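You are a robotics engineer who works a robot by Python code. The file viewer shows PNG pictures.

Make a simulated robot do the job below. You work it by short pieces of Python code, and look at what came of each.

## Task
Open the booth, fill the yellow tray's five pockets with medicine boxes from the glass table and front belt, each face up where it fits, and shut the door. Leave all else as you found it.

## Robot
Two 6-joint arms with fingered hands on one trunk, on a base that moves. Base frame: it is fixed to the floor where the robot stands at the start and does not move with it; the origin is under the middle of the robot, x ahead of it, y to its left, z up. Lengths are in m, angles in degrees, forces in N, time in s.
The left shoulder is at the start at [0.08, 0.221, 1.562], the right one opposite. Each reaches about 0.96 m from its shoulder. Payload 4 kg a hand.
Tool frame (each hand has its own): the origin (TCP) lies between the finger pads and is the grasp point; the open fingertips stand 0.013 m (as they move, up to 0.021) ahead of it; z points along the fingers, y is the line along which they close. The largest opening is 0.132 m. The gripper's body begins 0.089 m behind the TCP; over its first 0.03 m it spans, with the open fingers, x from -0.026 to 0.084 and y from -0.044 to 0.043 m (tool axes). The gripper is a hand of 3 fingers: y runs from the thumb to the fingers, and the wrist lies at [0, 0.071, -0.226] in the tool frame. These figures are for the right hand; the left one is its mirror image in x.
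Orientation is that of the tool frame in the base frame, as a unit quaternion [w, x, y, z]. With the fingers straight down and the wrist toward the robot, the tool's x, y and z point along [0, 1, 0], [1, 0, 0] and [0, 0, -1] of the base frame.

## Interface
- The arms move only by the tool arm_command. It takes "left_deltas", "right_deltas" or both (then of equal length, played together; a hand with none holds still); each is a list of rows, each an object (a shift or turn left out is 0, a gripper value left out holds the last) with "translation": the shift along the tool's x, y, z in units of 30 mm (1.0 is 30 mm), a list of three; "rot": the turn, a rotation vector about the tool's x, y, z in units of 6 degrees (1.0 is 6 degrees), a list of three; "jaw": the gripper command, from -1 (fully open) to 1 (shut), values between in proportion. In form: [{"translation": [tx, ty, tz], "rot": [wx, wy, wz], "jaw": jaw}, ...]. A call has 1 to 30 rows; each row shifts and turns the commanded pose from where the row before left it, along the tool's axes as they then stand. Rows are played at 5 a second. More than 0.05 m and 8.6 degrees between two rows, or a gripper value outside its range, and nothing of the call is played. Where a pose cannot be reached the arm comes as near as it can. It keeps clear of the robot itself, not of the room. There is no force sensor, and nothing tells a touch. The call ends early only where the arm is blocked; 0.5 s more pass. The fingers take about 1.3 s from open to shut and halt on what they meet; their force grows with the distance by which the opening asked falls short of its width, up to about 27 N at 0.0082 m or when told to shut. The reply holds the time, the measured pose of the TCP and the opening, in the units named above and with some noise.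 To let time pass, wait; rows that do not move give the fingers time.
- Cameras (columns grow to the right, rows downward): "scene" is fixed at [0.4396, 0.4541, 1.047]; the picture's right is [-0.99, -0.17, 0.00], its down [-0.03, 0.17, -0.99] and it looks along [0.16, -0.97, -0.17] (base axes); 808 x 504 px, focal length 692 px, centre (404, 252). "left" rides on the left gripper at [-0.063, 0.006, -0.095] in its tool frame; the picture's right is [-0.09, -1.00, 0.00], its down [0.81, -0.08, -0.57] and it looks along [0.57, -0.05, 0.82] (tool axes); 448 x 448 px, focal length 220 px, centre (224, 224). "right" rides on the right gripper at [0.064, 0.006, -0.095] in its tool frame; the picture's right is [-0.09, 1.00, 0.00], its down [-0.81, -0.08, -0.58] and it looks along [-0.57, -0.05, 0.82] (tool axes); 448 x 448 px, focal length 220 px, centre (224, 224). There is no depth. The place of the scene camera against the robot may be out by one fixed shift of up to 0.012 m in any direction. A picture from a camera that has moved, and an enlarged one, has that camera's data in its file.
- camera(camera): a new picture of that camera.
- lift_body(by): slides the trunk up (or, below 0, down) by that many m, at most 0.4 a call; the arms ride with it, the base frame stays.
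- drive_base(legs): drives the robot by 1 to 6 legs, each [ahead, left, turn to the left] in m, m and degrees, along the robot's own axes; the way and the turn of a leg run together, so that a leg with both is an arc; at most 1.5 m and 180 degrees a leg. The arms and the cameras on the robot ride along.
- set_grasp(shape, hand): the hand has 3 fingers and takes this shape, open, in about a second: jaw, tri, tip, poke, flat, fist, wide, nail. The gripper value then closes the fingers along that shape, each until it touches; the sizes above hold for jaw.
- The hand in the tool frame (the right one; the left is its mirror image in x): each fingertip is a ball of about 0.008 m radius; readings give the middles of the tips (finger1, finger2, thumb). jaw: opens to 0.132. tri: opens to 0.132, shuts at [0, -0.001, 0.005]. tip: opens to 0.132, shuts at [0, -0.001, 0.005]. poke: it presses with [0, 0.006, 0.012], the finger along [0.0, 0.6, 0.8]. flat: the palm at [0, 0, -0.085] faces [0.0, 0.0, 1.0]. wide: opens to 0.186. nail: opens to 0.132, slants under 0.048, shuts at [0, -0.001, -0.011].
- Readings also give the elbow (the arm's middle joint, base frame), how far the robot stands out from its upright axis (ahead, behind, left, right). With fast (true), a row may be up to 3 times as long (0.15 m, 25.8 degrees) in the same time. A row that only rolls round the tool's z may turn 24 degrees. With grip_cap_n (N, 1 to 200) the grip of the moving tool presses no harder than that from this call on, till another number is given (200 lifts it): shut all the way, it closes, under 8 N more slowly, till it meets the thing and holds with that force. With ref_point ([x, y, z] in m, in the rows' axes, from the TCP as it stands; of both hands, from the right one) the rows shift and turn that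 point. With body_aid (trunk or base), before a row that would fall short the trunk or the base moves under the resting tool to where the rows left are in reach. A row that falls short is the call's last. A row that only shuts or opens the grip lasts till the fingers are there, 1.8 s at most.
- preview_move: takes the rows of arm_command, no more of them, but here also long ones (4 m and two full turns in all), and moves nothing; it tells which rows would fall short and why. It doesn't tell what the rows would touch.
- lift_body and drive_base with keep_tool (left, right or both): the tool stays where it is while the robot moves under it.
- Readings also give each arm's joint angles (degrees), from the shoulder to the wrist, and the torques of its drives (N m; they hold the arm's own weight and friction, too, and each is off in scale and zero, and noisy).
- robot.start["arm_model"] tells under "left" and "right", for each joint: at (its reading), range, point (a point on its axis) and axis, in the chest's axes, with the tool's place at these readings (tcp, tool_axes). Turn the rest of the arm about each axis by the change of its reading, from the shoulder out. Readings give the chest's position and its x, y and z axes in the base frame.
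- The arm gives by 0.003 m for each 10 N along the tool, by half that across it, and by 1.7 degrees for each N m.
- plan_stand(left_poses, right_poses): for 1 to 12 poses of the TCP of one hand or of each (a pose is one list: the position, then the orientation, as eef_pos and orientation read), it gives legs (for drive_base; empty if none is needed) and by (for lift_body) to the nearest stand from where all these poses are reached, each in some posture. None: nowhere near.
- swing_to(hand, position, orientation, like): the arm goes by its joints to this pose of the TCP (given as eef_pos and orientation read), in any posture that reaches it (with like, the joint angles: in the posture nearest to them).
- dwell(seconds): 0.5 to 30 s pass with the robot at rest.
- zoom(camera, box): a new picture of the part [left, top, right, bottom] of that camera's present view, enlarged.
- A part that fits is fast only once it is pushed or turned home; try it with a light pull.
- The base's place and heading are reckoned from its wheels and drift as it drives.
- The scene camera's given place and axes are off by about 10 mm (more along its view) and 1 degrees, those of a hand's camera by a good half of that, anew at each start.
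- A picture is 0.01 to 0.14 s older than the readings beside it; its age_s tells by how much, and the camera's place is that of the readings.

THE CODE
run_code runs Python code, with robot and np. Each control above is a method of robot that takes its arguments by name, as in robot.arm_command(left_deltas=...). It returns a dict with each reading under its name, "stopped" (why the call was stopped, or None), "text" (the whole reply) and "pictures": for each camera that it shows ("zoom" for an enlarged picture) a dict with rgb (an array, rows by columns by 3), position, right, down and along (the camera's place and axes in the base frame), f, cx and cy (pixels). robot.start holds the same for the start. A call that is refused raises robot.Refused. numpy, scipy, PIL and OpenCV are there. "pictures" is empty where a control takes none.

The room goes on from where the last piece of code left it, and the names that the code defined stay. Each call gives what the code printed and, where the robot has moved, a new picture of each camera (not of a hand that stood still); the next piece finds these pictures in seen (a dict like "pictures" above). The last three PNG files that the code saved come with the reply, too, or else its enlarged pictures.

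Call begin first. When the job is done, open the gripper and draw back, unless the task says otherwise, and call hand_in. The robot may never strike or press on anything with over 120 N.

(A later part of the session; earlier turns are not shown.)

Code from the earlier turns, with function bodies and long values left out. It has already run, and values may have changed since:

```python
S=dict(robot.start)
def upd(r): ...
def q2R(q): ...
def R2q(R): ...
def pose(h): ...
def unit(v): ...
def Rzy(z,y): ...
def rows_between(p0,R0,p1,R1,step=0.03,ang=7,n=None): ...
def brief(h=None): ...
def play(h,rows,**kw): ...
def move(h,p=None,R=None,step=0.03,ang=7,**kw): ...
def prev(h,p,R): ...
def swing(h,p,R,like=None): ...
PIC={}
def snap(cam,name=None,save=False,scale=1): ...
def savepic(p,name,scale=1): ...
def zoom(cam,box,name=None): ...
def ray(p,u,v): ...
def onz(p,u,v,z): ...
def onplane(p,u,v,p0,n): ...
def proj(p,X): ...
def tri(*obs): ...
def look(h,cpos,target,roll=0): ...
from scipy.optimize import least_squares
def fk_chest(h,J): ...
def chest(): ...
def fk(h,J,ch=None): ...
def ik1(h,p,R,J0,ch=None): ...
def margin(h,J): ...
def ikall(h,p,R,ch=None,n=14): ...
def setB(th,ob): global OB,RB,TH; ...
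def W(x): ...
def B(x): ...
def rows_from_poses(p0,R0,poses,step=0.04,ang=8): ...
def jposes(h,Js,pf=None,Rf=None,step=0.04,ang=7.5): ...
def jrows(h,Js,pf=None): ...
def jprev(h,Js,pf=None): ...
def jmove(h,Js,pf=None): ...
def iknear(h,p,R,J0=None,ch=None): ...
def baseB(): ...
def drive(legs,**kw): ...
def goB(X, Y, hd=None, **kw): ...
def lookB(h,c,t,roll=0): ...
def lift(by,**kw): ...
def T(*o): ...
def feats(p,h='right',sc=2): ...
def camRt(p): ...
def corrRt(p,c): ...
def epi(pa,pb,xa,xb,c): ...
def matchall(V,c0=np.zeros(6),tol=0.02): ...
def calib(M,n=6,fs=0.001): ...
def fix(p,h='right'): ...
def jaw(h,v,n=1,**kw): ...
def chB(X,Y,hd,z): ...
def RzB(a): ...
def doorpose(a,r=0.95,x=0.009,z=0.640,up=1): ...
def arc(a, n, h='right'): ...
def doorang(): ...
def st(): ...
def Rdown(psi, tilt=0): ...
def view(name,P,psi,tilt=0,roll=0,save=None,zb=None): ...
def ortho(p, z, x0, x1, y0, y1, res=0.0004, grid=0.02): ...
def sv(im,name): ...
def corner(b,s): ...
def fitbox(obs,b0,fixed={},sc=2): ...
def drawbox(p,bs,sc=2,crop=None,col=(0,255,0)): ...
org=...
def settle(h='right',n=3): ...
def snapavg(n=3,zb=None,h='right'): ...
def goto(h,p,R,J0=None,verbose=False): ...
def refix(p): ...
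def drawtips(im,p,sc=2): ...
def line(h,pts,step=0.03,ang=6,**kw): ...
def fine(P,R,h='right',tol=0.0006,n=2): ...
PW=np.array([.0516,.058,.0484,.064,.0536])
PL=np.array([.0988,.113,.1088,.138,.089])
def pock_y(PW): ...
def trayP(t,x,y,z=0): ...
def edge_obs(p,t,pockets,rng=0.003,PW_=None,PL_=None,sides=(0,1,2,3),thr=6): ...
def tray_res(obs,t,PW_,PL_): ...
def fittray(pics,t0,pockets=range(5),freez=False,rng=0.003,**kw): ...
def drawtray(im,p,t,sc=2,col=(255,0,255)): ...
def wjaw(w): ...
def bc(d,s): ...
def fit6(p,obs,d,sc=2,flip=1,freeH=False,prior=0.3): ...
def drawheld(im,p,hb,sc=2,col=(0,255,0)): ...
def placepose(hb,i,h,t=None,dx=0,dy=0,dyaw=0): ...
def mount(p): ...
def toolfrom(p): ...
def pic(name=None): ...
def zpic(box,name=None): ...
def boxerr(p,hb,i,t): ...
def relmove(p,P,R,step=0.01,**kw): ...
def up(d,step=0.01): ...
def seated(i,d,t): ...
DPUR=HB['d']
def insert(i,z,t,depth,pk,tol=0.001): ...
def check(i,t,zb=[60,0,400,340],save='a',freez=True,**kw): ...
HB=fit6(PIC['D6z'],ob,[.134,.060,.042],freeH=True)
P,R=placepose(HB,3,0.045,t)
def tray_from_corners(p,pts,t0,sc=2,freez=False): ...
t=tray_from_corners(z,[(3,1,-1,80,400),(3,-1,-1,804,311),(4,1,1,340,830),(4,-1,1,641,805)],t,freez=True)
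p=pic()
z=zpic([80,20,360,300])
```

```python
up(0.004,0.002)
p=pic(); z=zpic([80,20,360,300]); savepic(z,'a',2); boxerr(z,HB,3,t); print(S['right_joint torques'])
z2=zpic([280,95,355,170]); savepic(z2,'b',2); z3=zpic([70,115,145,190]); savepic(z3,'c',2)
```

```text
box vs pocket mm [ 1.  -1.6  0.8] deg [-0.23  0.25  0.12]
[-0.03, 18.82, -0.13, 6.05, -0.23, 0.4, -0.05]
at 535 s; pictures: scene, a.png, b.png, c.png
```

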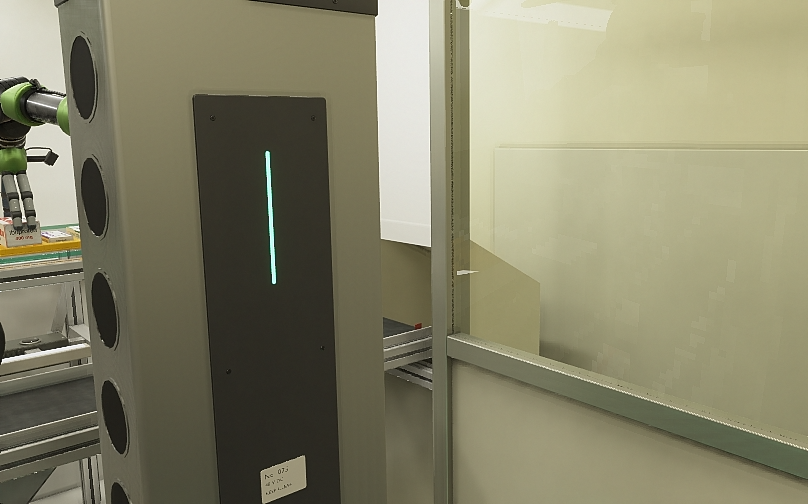

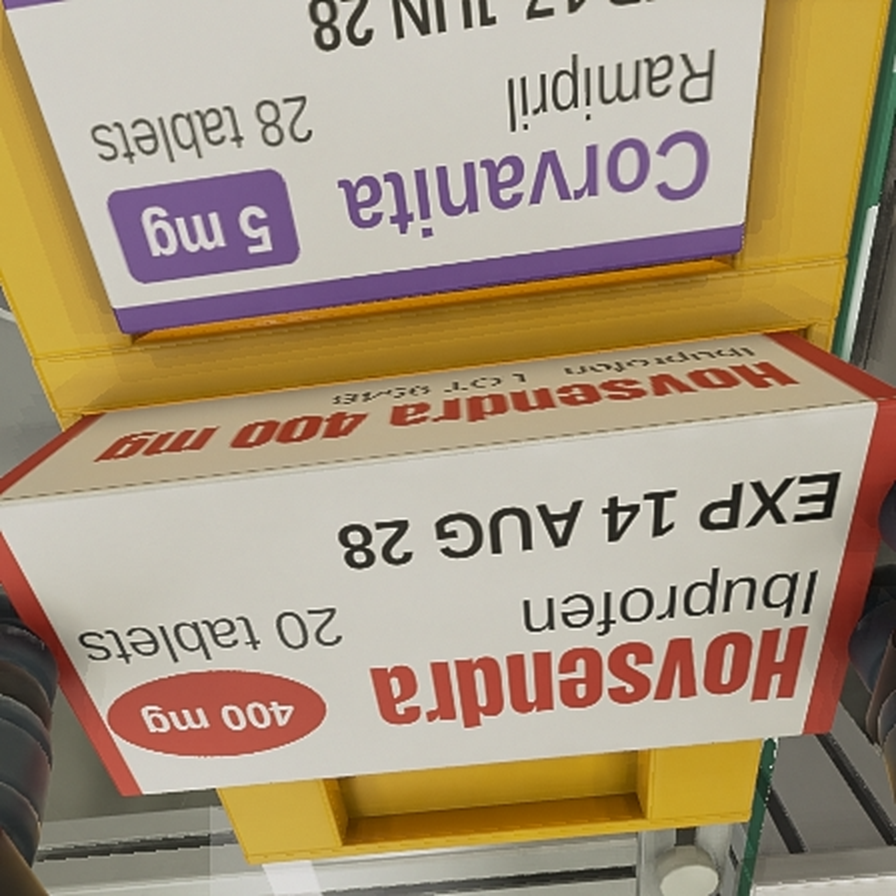

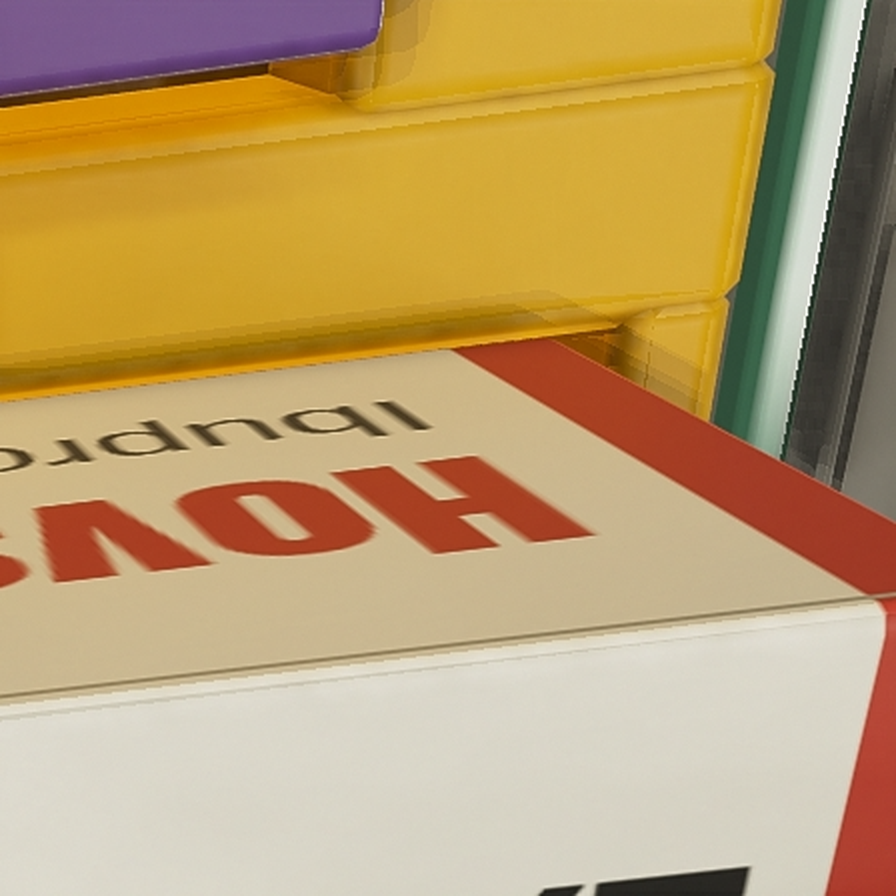

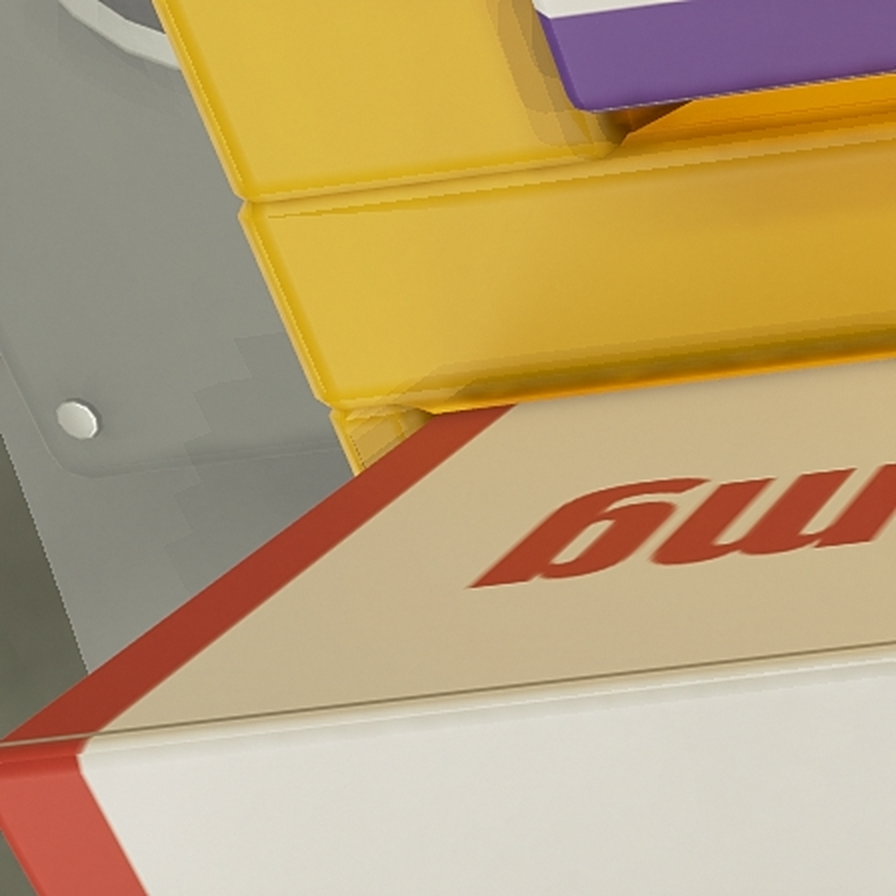

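```python
def shift(d,step=0.003):
    p,R=pose('right'); return play('right',rows_between(p,R,p+RB@np.array(d,float),R,step))
shift([-0.0012,0.002,0.001])
p=pic(); z=zpic([80,20,360,300]); savepic(z,'a',2); boxerr(z,HB,3,t); print(S['right_joint torques'])
```

```text
box vs pocket mm [-1.3  2.3  1.5] deg [-0.18  0.24  0.11]
[-0.21, 18.68, -0.16, 6.14, -0.24, 0.4, -0.05]
at 536 s; pictures: scene, a.png
```

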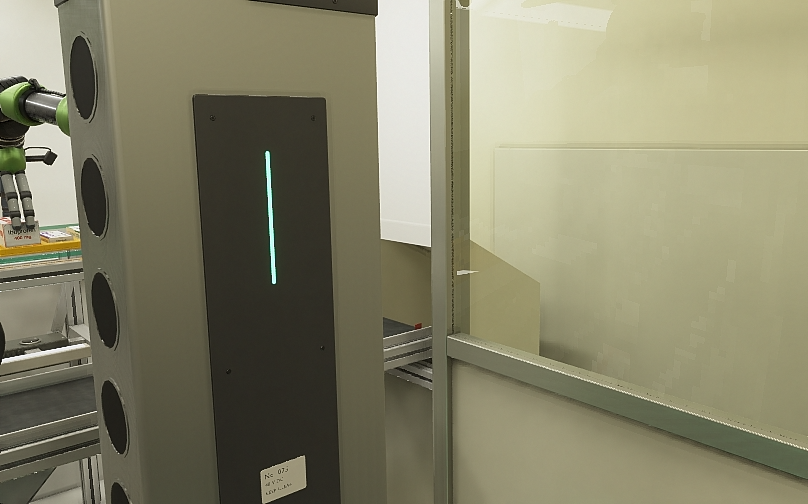

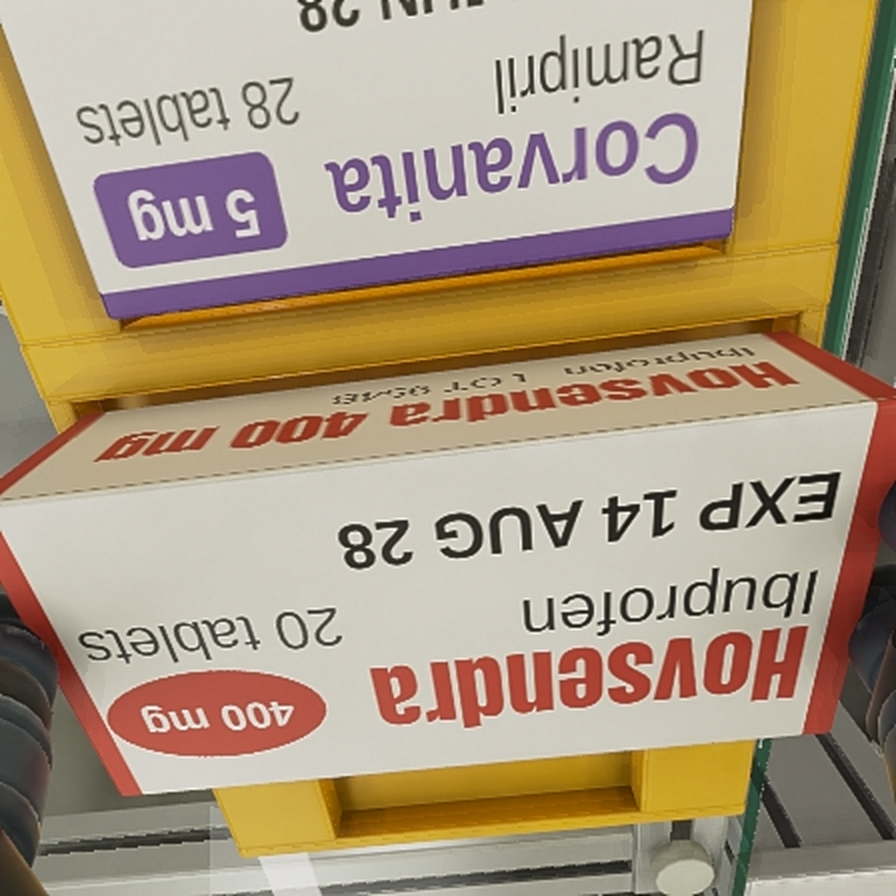

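```python
t=tray_from_corners(z,[(3,1,-1,72,403),(3,-1,-1,798,314),(4,1,1,335,839),(4,-1,1,637,811)],t,freez=True); e=boxerr(z,HB,3,t)
shift([0.0003,-0.0004,-0.0055],0.002)
p=pic(); z=zpic([80,20,360,300]); savepic(z,'a',2); boxerr(z,HB,3,t); print(S['right_joint torques'])
```

```text
manual [ 0.5595  0.5383 -0.7751  0.8463] [ 0.3 -2.  -2.   0.4  0.9  0.5  1.8  1.9]
box vs pocket mm [-0.9  1.2  1.5] deg [-0.18  0.24  0.16]
box vs pocket mm [-0.2  1.7 -3.8] deg [-0.12  0.24  0.02]
[-0.16, 18.56, -0.13, 5.94, -0.24, 0.4, -0.04]
at 537 s; pictures: scene, right, a.png
```

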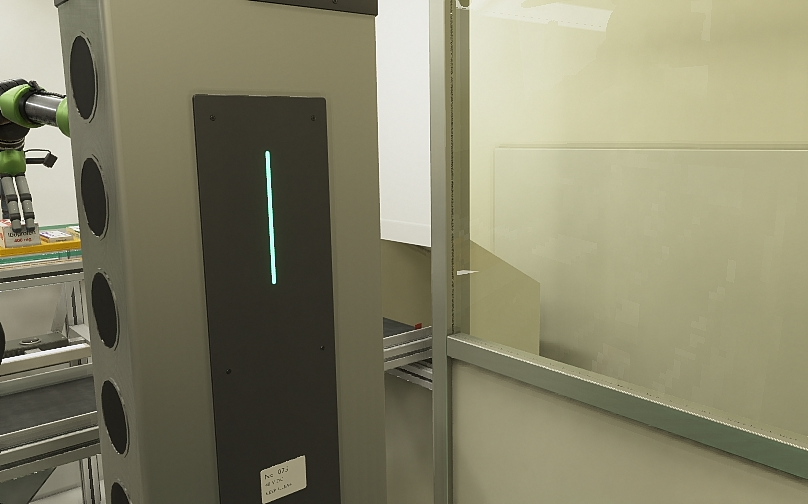

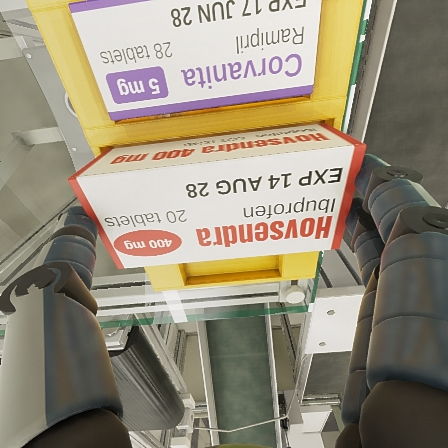

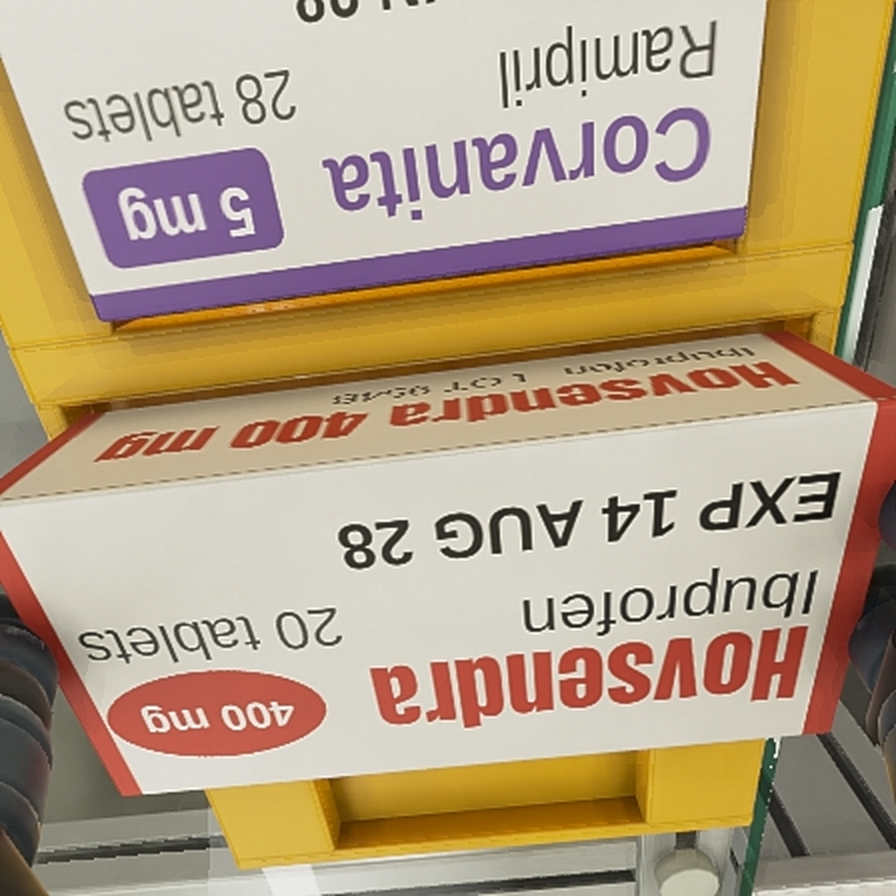

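```python
shift([0,-0.0005,-0.0045],0.002)
p=pic(); z=zpic([80,20,360,300]); savepic(z,'a',2); e=boxerr(z,HB,3,t); print(S['right_joint torques'])
DRED=HB['d']
if e[2]<-0.006:
    jaw('right',-0.62,3); print(S['right_opening']); up(0.07)
    p=pic(); z=zpic([40,0,400,360]); sv(drawtray(drawbox(z,[seated(2,DPUR,t),seated(3,DRED,t)]),z,t),'b')
```

```text
box vs pocket mm [-0.1  0.5 -7.6] deg [-0.25  0.3   0.21]
[-0.5, 18.3, -0.08, 5.9, -0.25, 0.38, -0.08]
0.1469
at 543 s; pictures: scene, right, a.png, b.png
```

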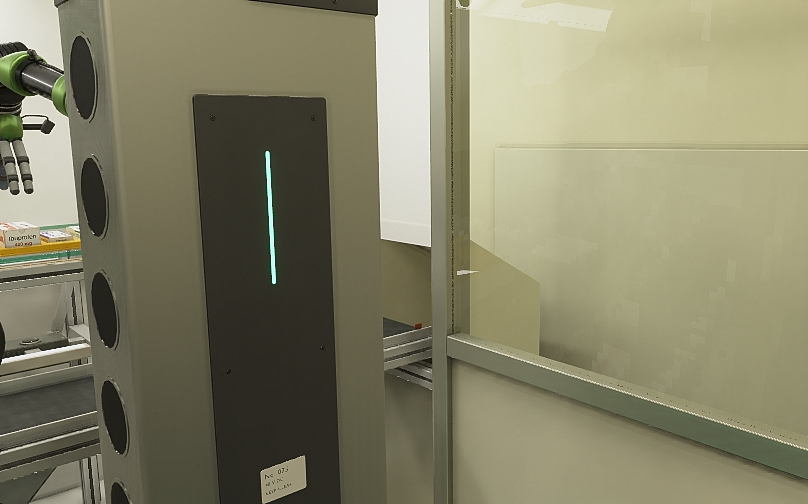

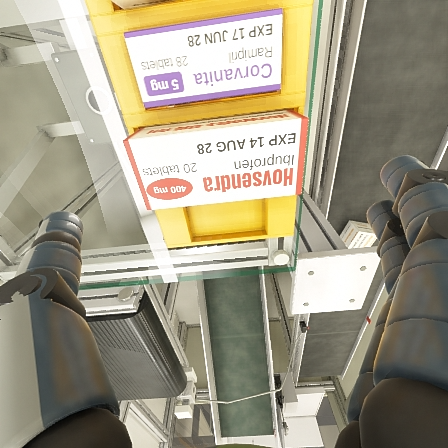

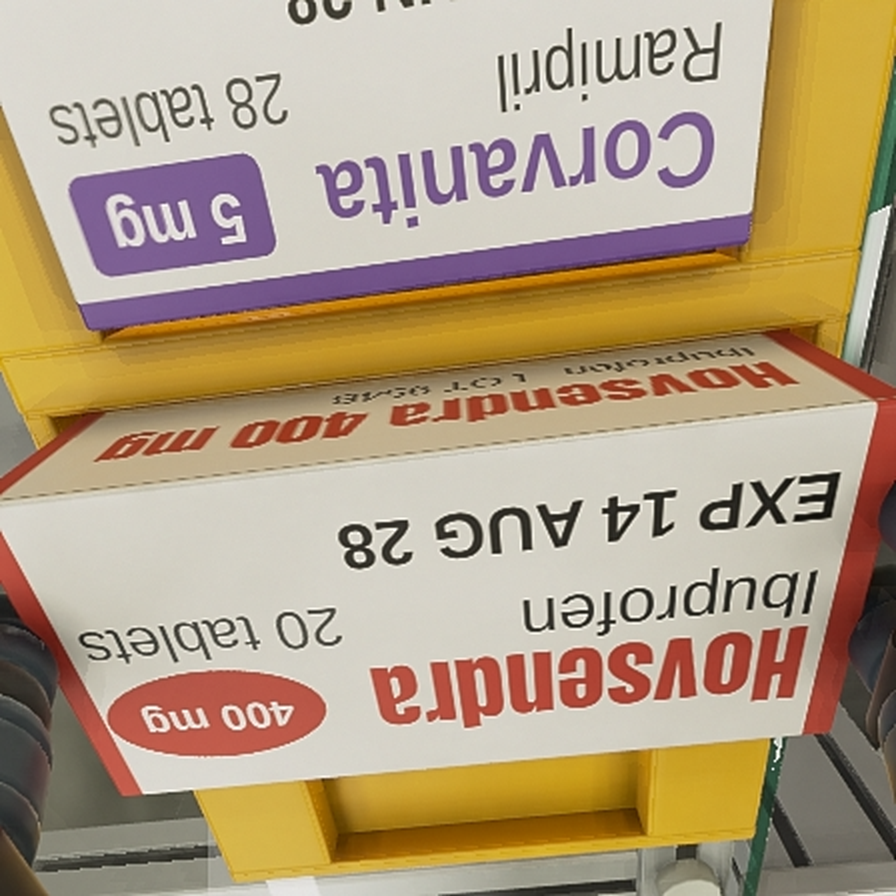

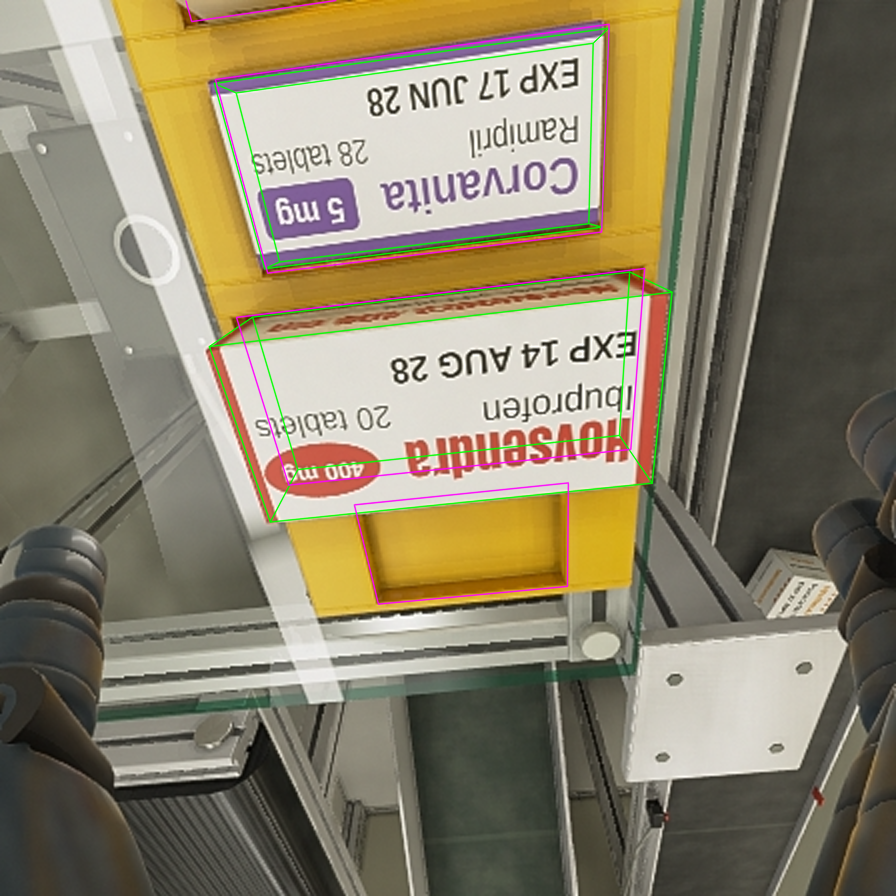

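```python
TR=np.array([0.5595,0.538,-0.7,0.846])
ok=line('right',[([0.45,0.56,0.975],Rdown(176)),([0.33,0.52,0.93],Rdown(160)),([0.26,0.46,0.85],Rdown(135))])
upd(robot.set_grasp(shape='jaw',hand='right'))
lift(0.10)
goB(-0.30,0.60); goB(-0.30,1.0); print(B(pose('right')[0]))
ok=line('right',[([0.21,0.88,0.85],Rdown(112)),([0.215,0.90,0.76],Rdown(92))]); brief('right'); print(B(fk('right',S['right_joint angles'])[2]))
p=pic('O1'); sv(drawbox(p,[org]),'a')
```

```text
baseB [-0.3031  0.6008 -0.63  ]
baseB [-0.3019  1.0081 -1.03  ]
[0.2097 0.863  0.9543]
right pos [1.3509, -0.3039, 0.7581] q [0.0, 0.325, 0.946, 0.0] open 0.1311 J [-23.8, 14.0, 0.0, 84.6, -39.7, -110.1, -78.9] elb [1.0611, -0.1488, 0.9728]
t 555.7 base [1.0238, 0.1099, -40.8] chest [1.0264, 0.1074, 1.3263] stopped None
[[-0.224   0.7884  1.4306]
 [-0.224   0.7882  1.327 ]
 [-0.1989  0.7985  1.2178]
 [-0.1064  0.8374  0.9722]
 [-0.0018  0.882   0.951 ]
 [ 0.2097  0.9724  0.9857]
 [ 0.2113  0.9272  0.9322]]
at 556 s; pictures: scene, right, left, a.png
```

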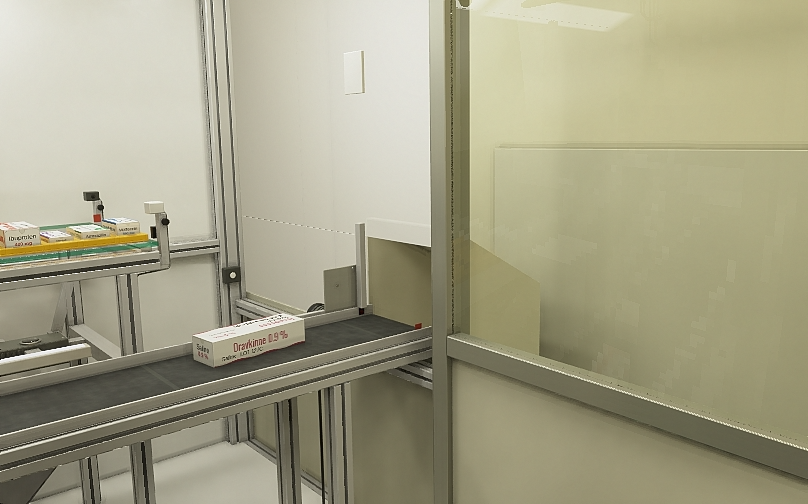

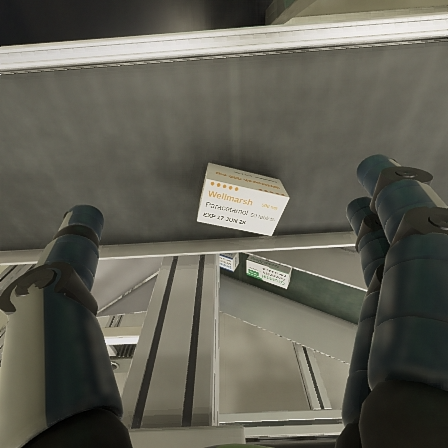

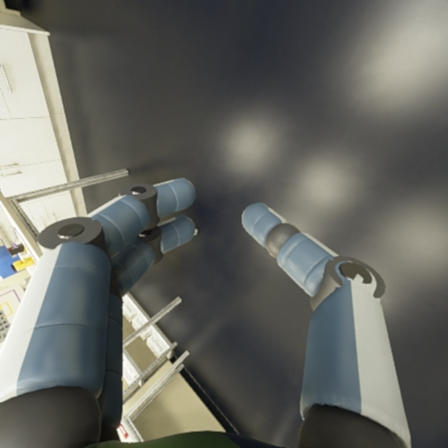

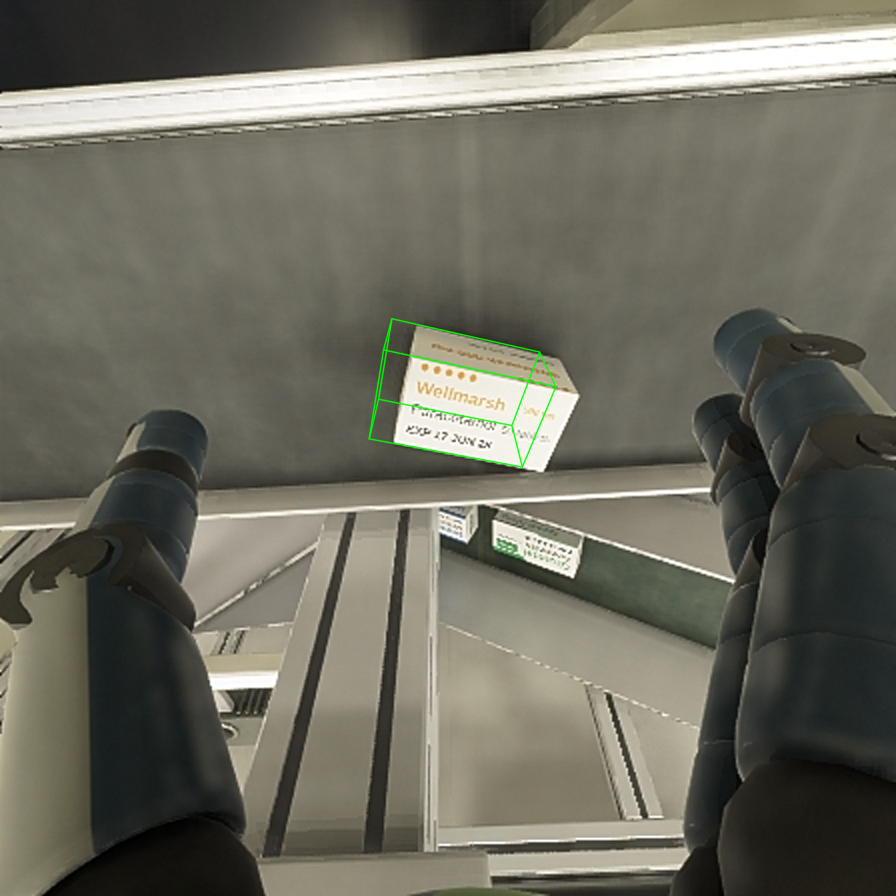

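```python
O1=PIC['O1']
o=[(O1,(-1,1,1),411,356),(O1,(1,1,1),579,394),(O1,(1,-1,1),544,472),(O1,(-1,-1,1),395,442),(O1,(-1,1,0),416,325),(O1,(1,1,0),562,359)]
fitbox(o,org,{6:0.6195}); org=fitbox(o,org,{3:0.085})
print('plate corner',B(onz(O1,488/2,852/2,0.812)),'post',B(onplane(O1,428/2,700/2,W([0.372,0,0]),RB[:,0])))
jaw('right',wjaw(0.108),2)
Rg=Rdown(org[2]); 
ok=line('right',[([0.245,org[1],0.725],Rdown(82)),([org[0],org[1],0.695],Rg)],step=0.02,ang=4); brief('right')
p=pic('O2'); sv(drawtips(drawbox(p,[org]),p),'a'); print(B(p['tool'][0]))
```

```text
c 0.2735 0.9160 yaw 72.0 L 0.0860 W 0.0507 zt 0.6619 zb 0.6195 H 0.0424 rms px 0.72
c 0.2721 0.9158 yaw 72.0 L 0.0850 W 0.0501 zt 0.6642 zb 0.6223 H 0.0419 rms px 0.72
plate corner [0.3621 0.9028 0.812 ] post [0.372  0.8791 0.7542]
right pos [1.4033, -0.3282, 0.696] q [-0.001, 0.481, 0.877, 0.001] open 0.1083 J [-21.6, 30.1, 0.0, 49.6, -31.2, -104.9, -52.6] elb [1.1495, -0.1828, 1.0199]
t 560.5 base [1.0238, 0.1099, -40.8] chest [1.0268, 0.1072, 1.3263] stopped None
[0.2697 0.9123 0.6952]
at 561 s; pictures: scene, right, a.png
```

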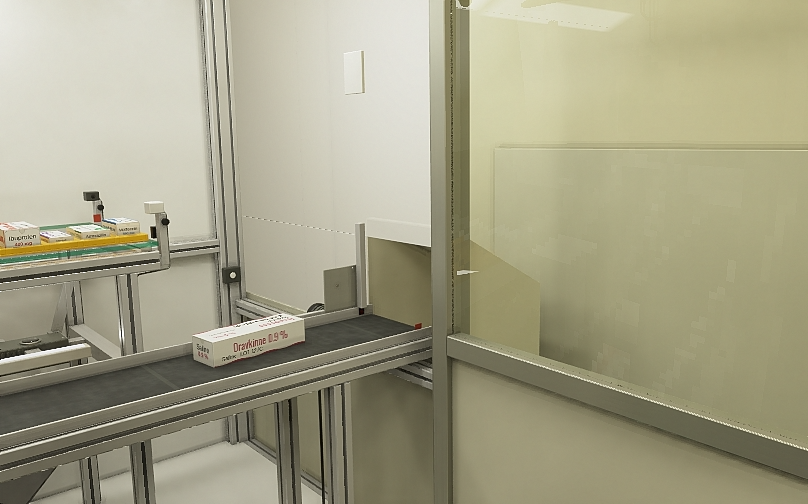

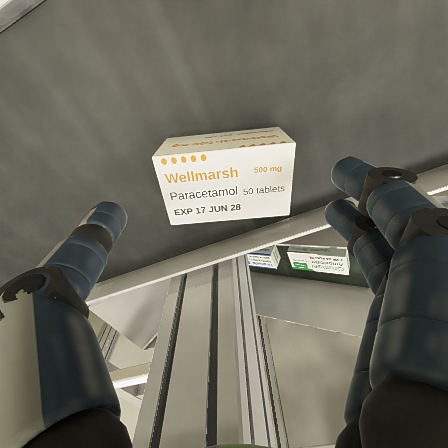

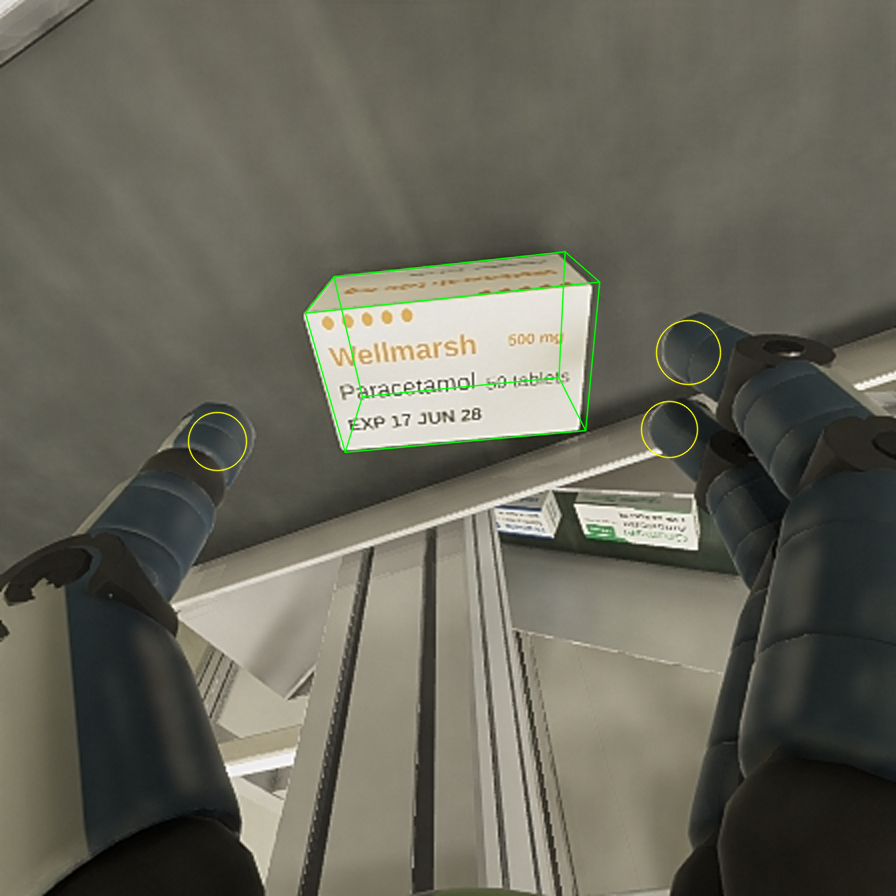

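```python
O2=PIC['O2']
o2=[(O2,(-1,1,1),304,314),(O2,(1,1,1),591,284),(O2,(1,-1,1),581,431),(O2,(-1,-1,1),341,450),(O2,(-1,1,0),333,277),(O2,(1,1,0),559,252)]
fitbox(o+o2,org); org=fitbox(o2,org,{3:0.085})
Rg=Rdown(org[2]); relmove(p,[org[0],org[1],org[5]-0.005],Rg)
p=pic(); print(B(p['tool'][0])); brief('right')
jaw('right',1,3,grip_cap_n=8); print(S['right_opening'],S['right_fingertips'])
up(0.02,0.007); shift([-0.025,-0.005,0.035],0.015); print(S['right_opening'])
p=pic('O3'); z=zpic([90,90,360,360],'O3z'); savepic(z,'a',2)
```

```text
c 0.2702 0.9151 yaw 71.9 L 0.0823 W 0.0484 zt 0.6670 zb 0.6250 H 0.0421 rms px 1.35
c 0.2723 0.9142 yaw 71.8 L 0.0850 W 0.0499 zt 0.6623 zb 0.6182 H 0.0441 rms px 0.89
[0.2749 0.9159 0.6571]
right pos [1.4079, -0.3296, 0.6574] q [-0.001, 0.484, 0.875, 0.0] open 0.1083 J [-21.7, 36.0, 0.0, 32.4, -30.0, -95.5, -46.4] elb [1.1796, -0.1953, 1.043]
t 562.9 base [1.0238, 0.1099, -40.8] chest [1.0267, 0.1073, 1.3263] stopped None
0.0797 [[0.0116, 0.0472, 0.0046], [-0.0122, 0.0474, 0.0048], [-0.0002, -0.0501, 0.0041]]
0.0797
at 568 s; pictures: scene, right, a.png
```

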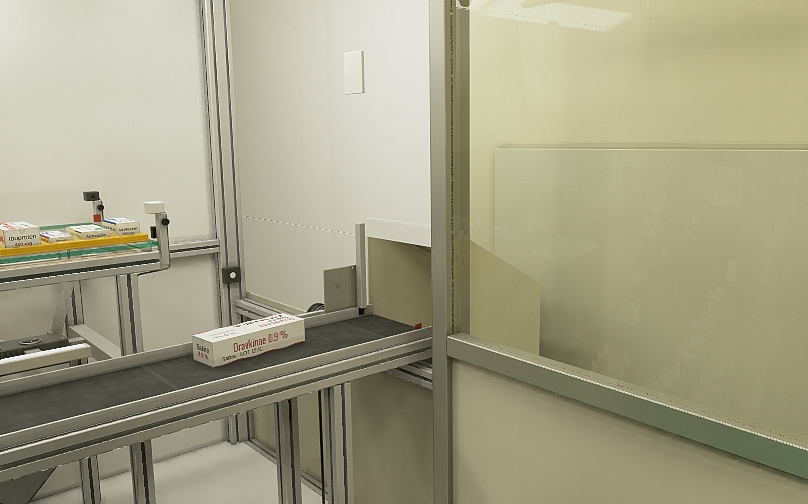

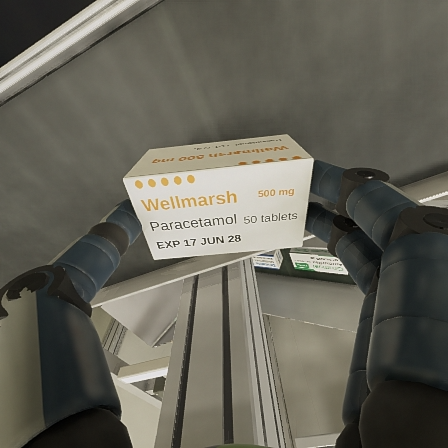

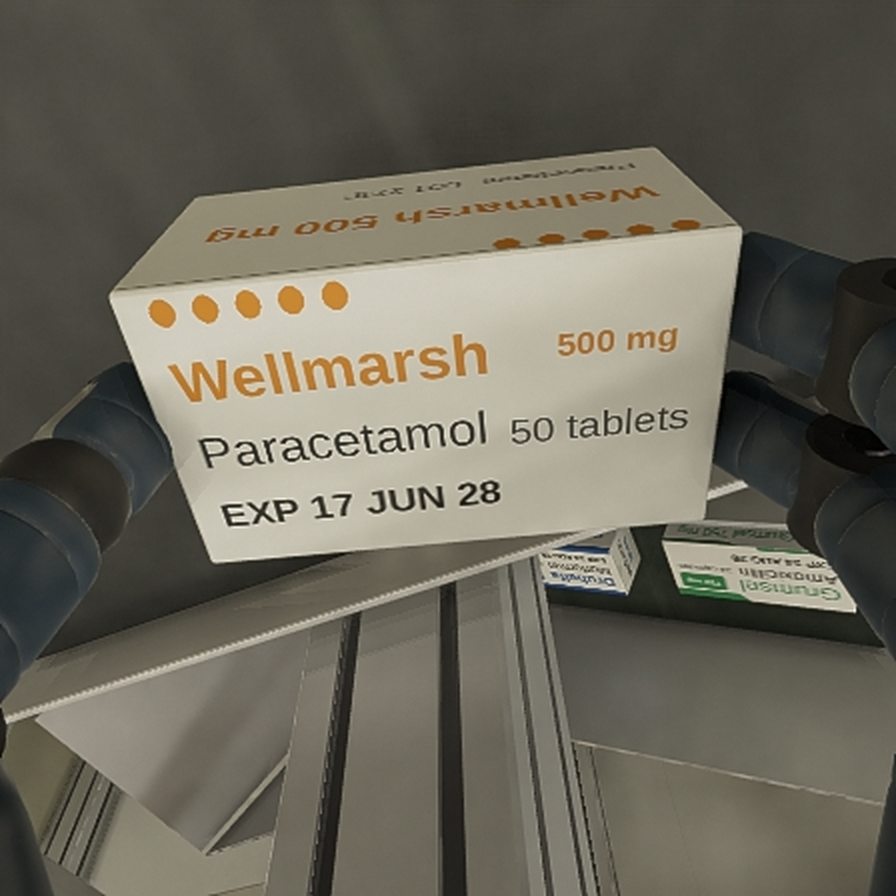

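```python
ob=[((1,-1,1),108,296),((-1,-1,1),742,227),((-1,1,1),705,519),((1,1,1),213,563),((1,-1,0),195,198),((-1,-1,0),655,148)]
HB=fit6(PIC['O3z'],ob,[.0843,.0495,.043],freeH=True)
ok=line('right',[([0.225,0.90,0.77],Rdown(92)),([0.21,0.88,0.85],Rdown(112)),([0.22,0.87,0.93],Rdown(140)),([0.25,0.90,0.945],Rdown(158))],ang=5)
if ok:
    goB(-0.302,0.68); goB(-0.25,0.68); lift(-0.10); print(B(pose('right')[0]),S['right_opening'])
    P,R=placepose(HB,4,0.06,t=TR,dy=0.05,dx=-0.015); print(P)
    ok=line('right',[([0.32,0.60,0.90],Rdown(168)),([0.39,0.65,0.97],Rdown(177)),(P+[0,0,0.02],R),(P,R)]); brief('right')
    p=pic(); z=zpic([60,0,400,340]); sv(drawtray(drawheld(drawbox(z,[]),z,HB),z,TR),'a')
```

```text
bottom centre from TCP (L,W,up) mm [  0.4  -0.9 -40. ] rot deg [ 0.24 -0.2  -0.12] dims [0.0843 0.0495 0.0446] rms 0.49
baseB [-0.2992  0.6674 -0.83  ]
baseB [-0.2536  0.6799 -0.63  ]
[0.2974 0.571  0.8443] 0.0795
[0.5465 0.7242 0.946 ]
right pos [1.4947, -0.6511, 0.9452] q [-0.002, -0.418, 0.908, 0.0] open 0.0794 J [-23.0, 67.7, 0.0, 37.6, -15.9, -68.3, -155.9] elb [1.1153, -0.5021, 1.1196]
t 582.2 base [0.851, -0.1732, -40.4] chest [0.8557, -0.1742, 1.2265] stopped None
at 583 s; pictures: scene, right, left, a.png
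```

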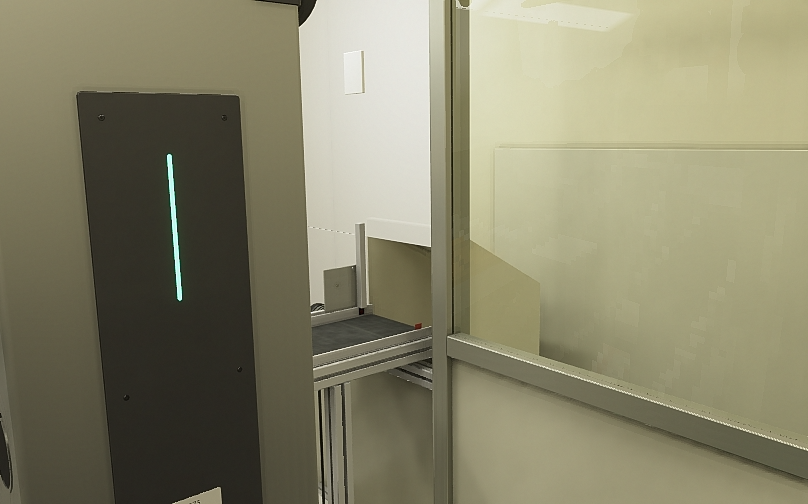

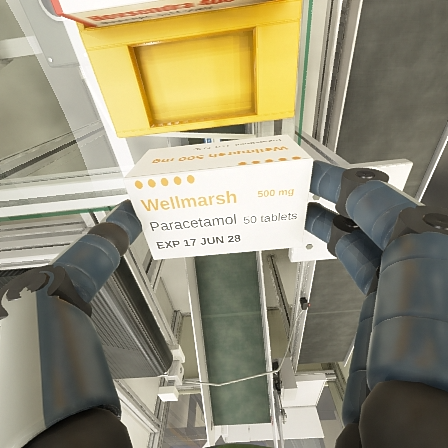

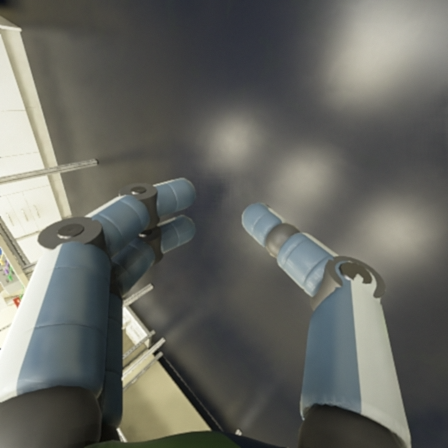

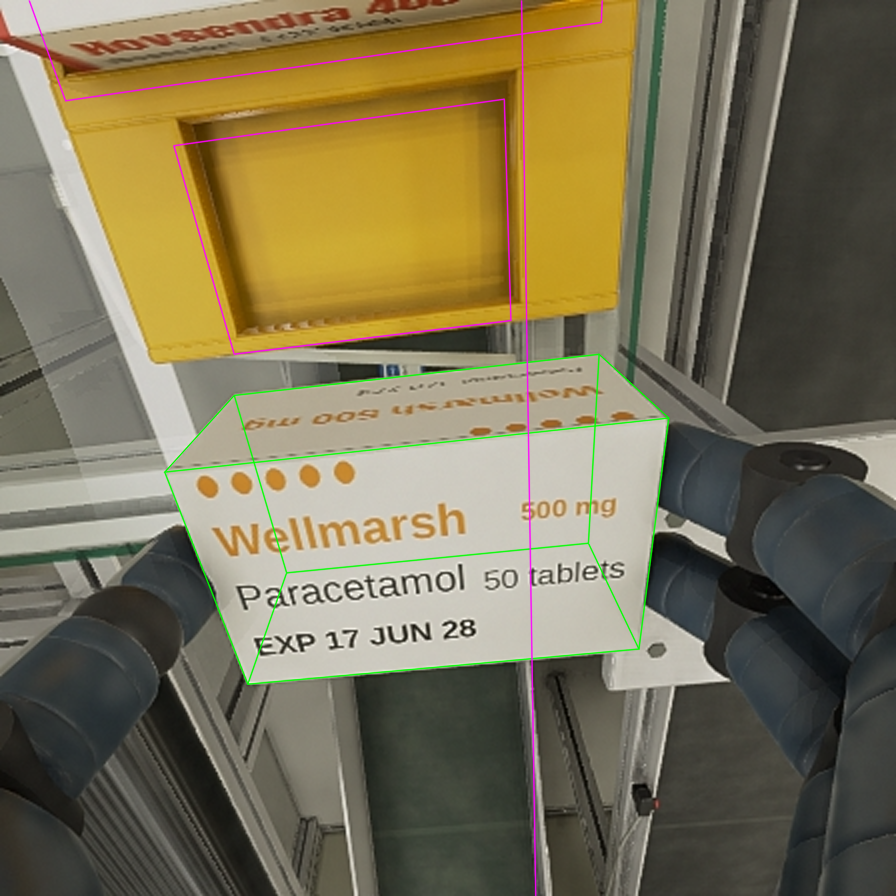

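```python
t=tray_from_corners(z,[(4,1,-1,177,120),(4,-1,-1,519,70),(4,-1,1,521,301),(4,1,1,236,338)],TR)
t,_=fittray([z,p],t,pockets=(4,)); t4,_=fittray([z,p],t,pockets=(4,),freez=True)
relmove(z,*placepose(HB,4,0.05,t,dy=0.002),step=0.015); p=pic()
relmove(p,*placepose(HB,4,0.007,t,dy=0.001))
p=pic(); z=zpic([110,70,330,290]); sv(drawtray(drawheld(drawbox(z,[]),z,HB),z,t),'a'); savepic(z,'b',2); boxerr(z,HB,4,t); print(S['right_joint torques'])
```

```text
manual [ 0.5563  0.5328 -0.6799  0.846 ] [ 1.2 -0.5 -3.3  1.1 -0.4  0.   2.9 -2.2]
tray [ 0.5576  0.5331 -0.241   0.846 ] n 78 med 0.00025 by side [(14, 0.0), (13, 0.1), (26, 0.2), (25, 0.3)]
tray [ 0.557   0.533  -0.4217  0.847 ] n 77 med 0.00017 by side [(14, -0.1), (12, -0.1), (26, 0.1), (25, 0.2)]
box vs pocket mm [0.8 1.7 7. ] deg [-0.1   0.02 -0.24]
[-0.25, 18.24, -0.1, 6.13, -0.19, 0.41, -0.08]
at 586 s; pictures: scene, right, a.png, b.png
```

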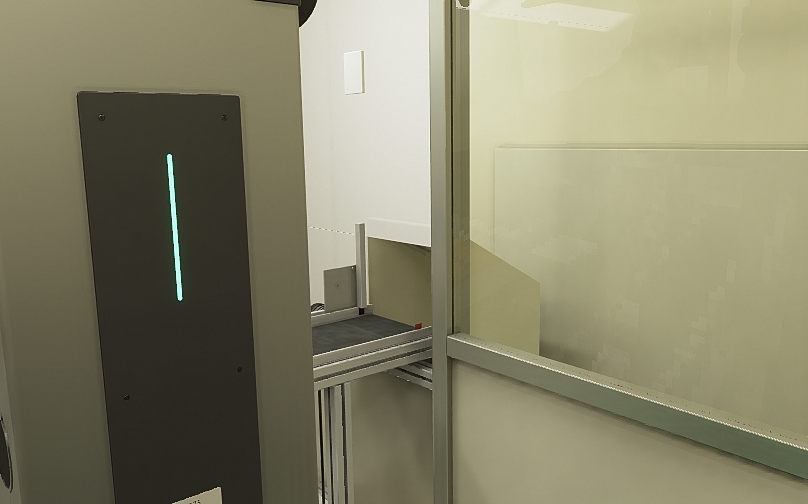

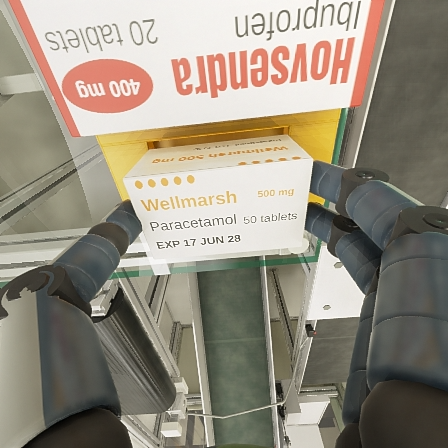

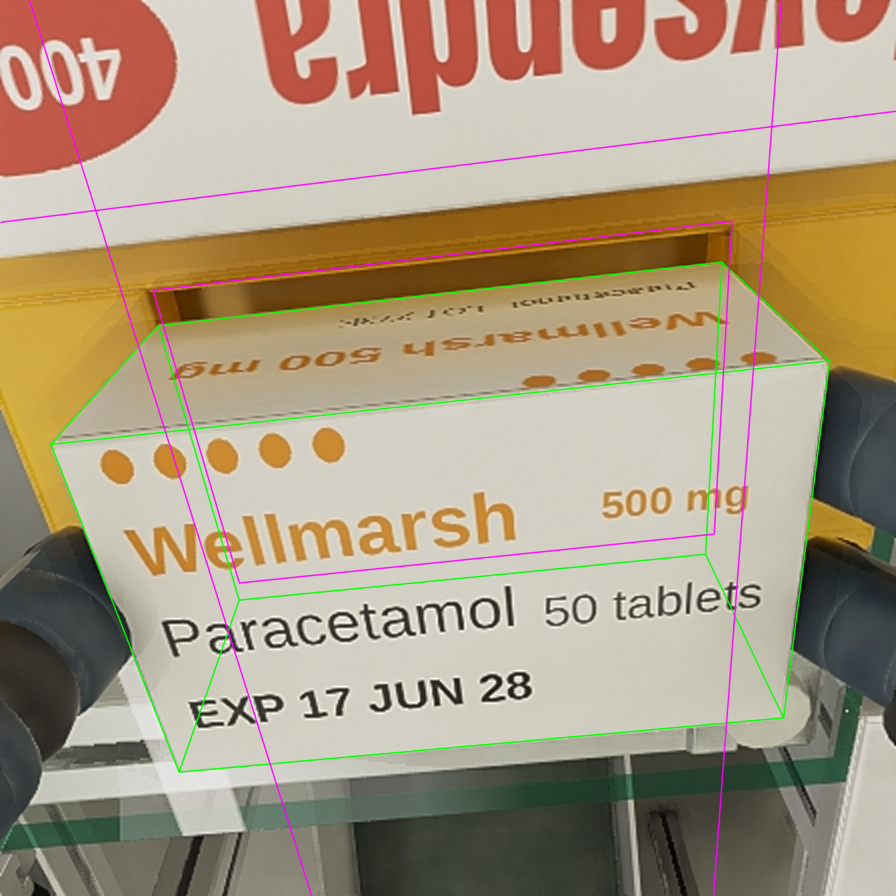

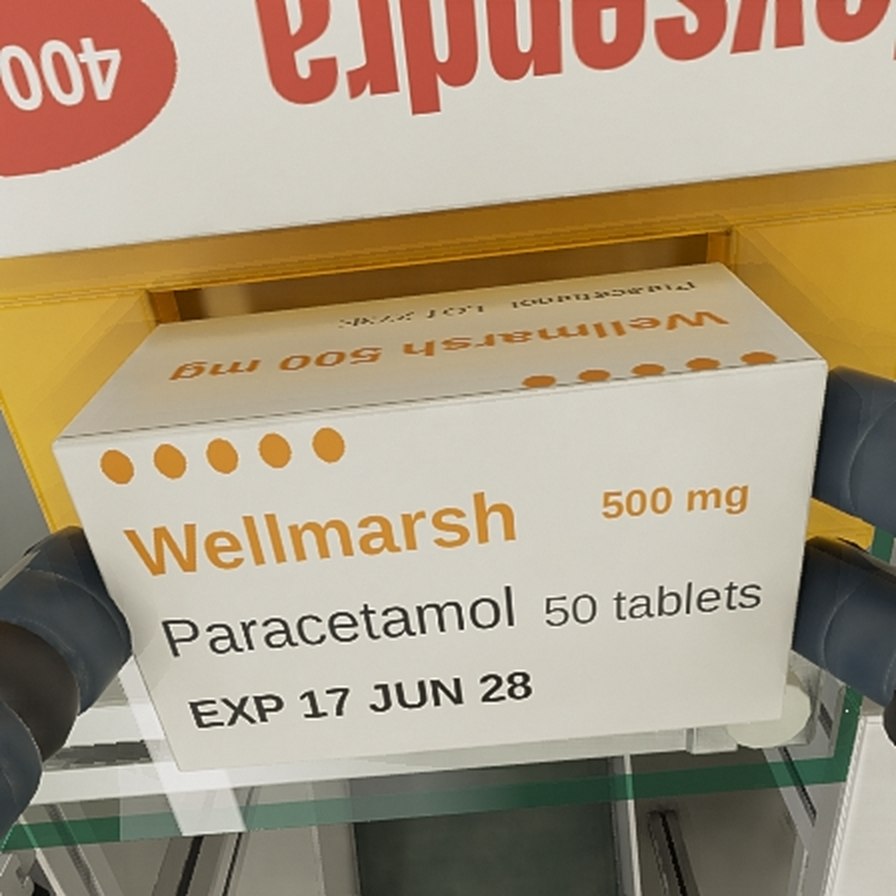

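```python
t=tray_from_corners(z,[(4,1,-1,148,293),(4,-1,-1,730,229)],t); e=boxerr(z,HB,4,t)
shift([-e[0],-e[1]*0.7,0.002-e[2]],0.003)
p=pic(); z=zpic([110,70,330,290]); savepic(z,'a',2); boxerr(z,HB,4,t); print(S['right_joint torques'])
```

```text
manual [ 0.5572  0.5337 -0.7298  0.846 ] [ 2.1 -0.6 -2.  -0.1]
box vs pocket mm [0.  1.1 7. ] deg [-0.1   0.02  0.25]
box vs pocket mm [-2.   0.6  2.5] deg [-0.15  0.11  0.39]
[0.07, 18.59, -0.25, 6.31, -0.09, 0.34, -0.11]
at 588 s; pictures: scene, right, a.png
```

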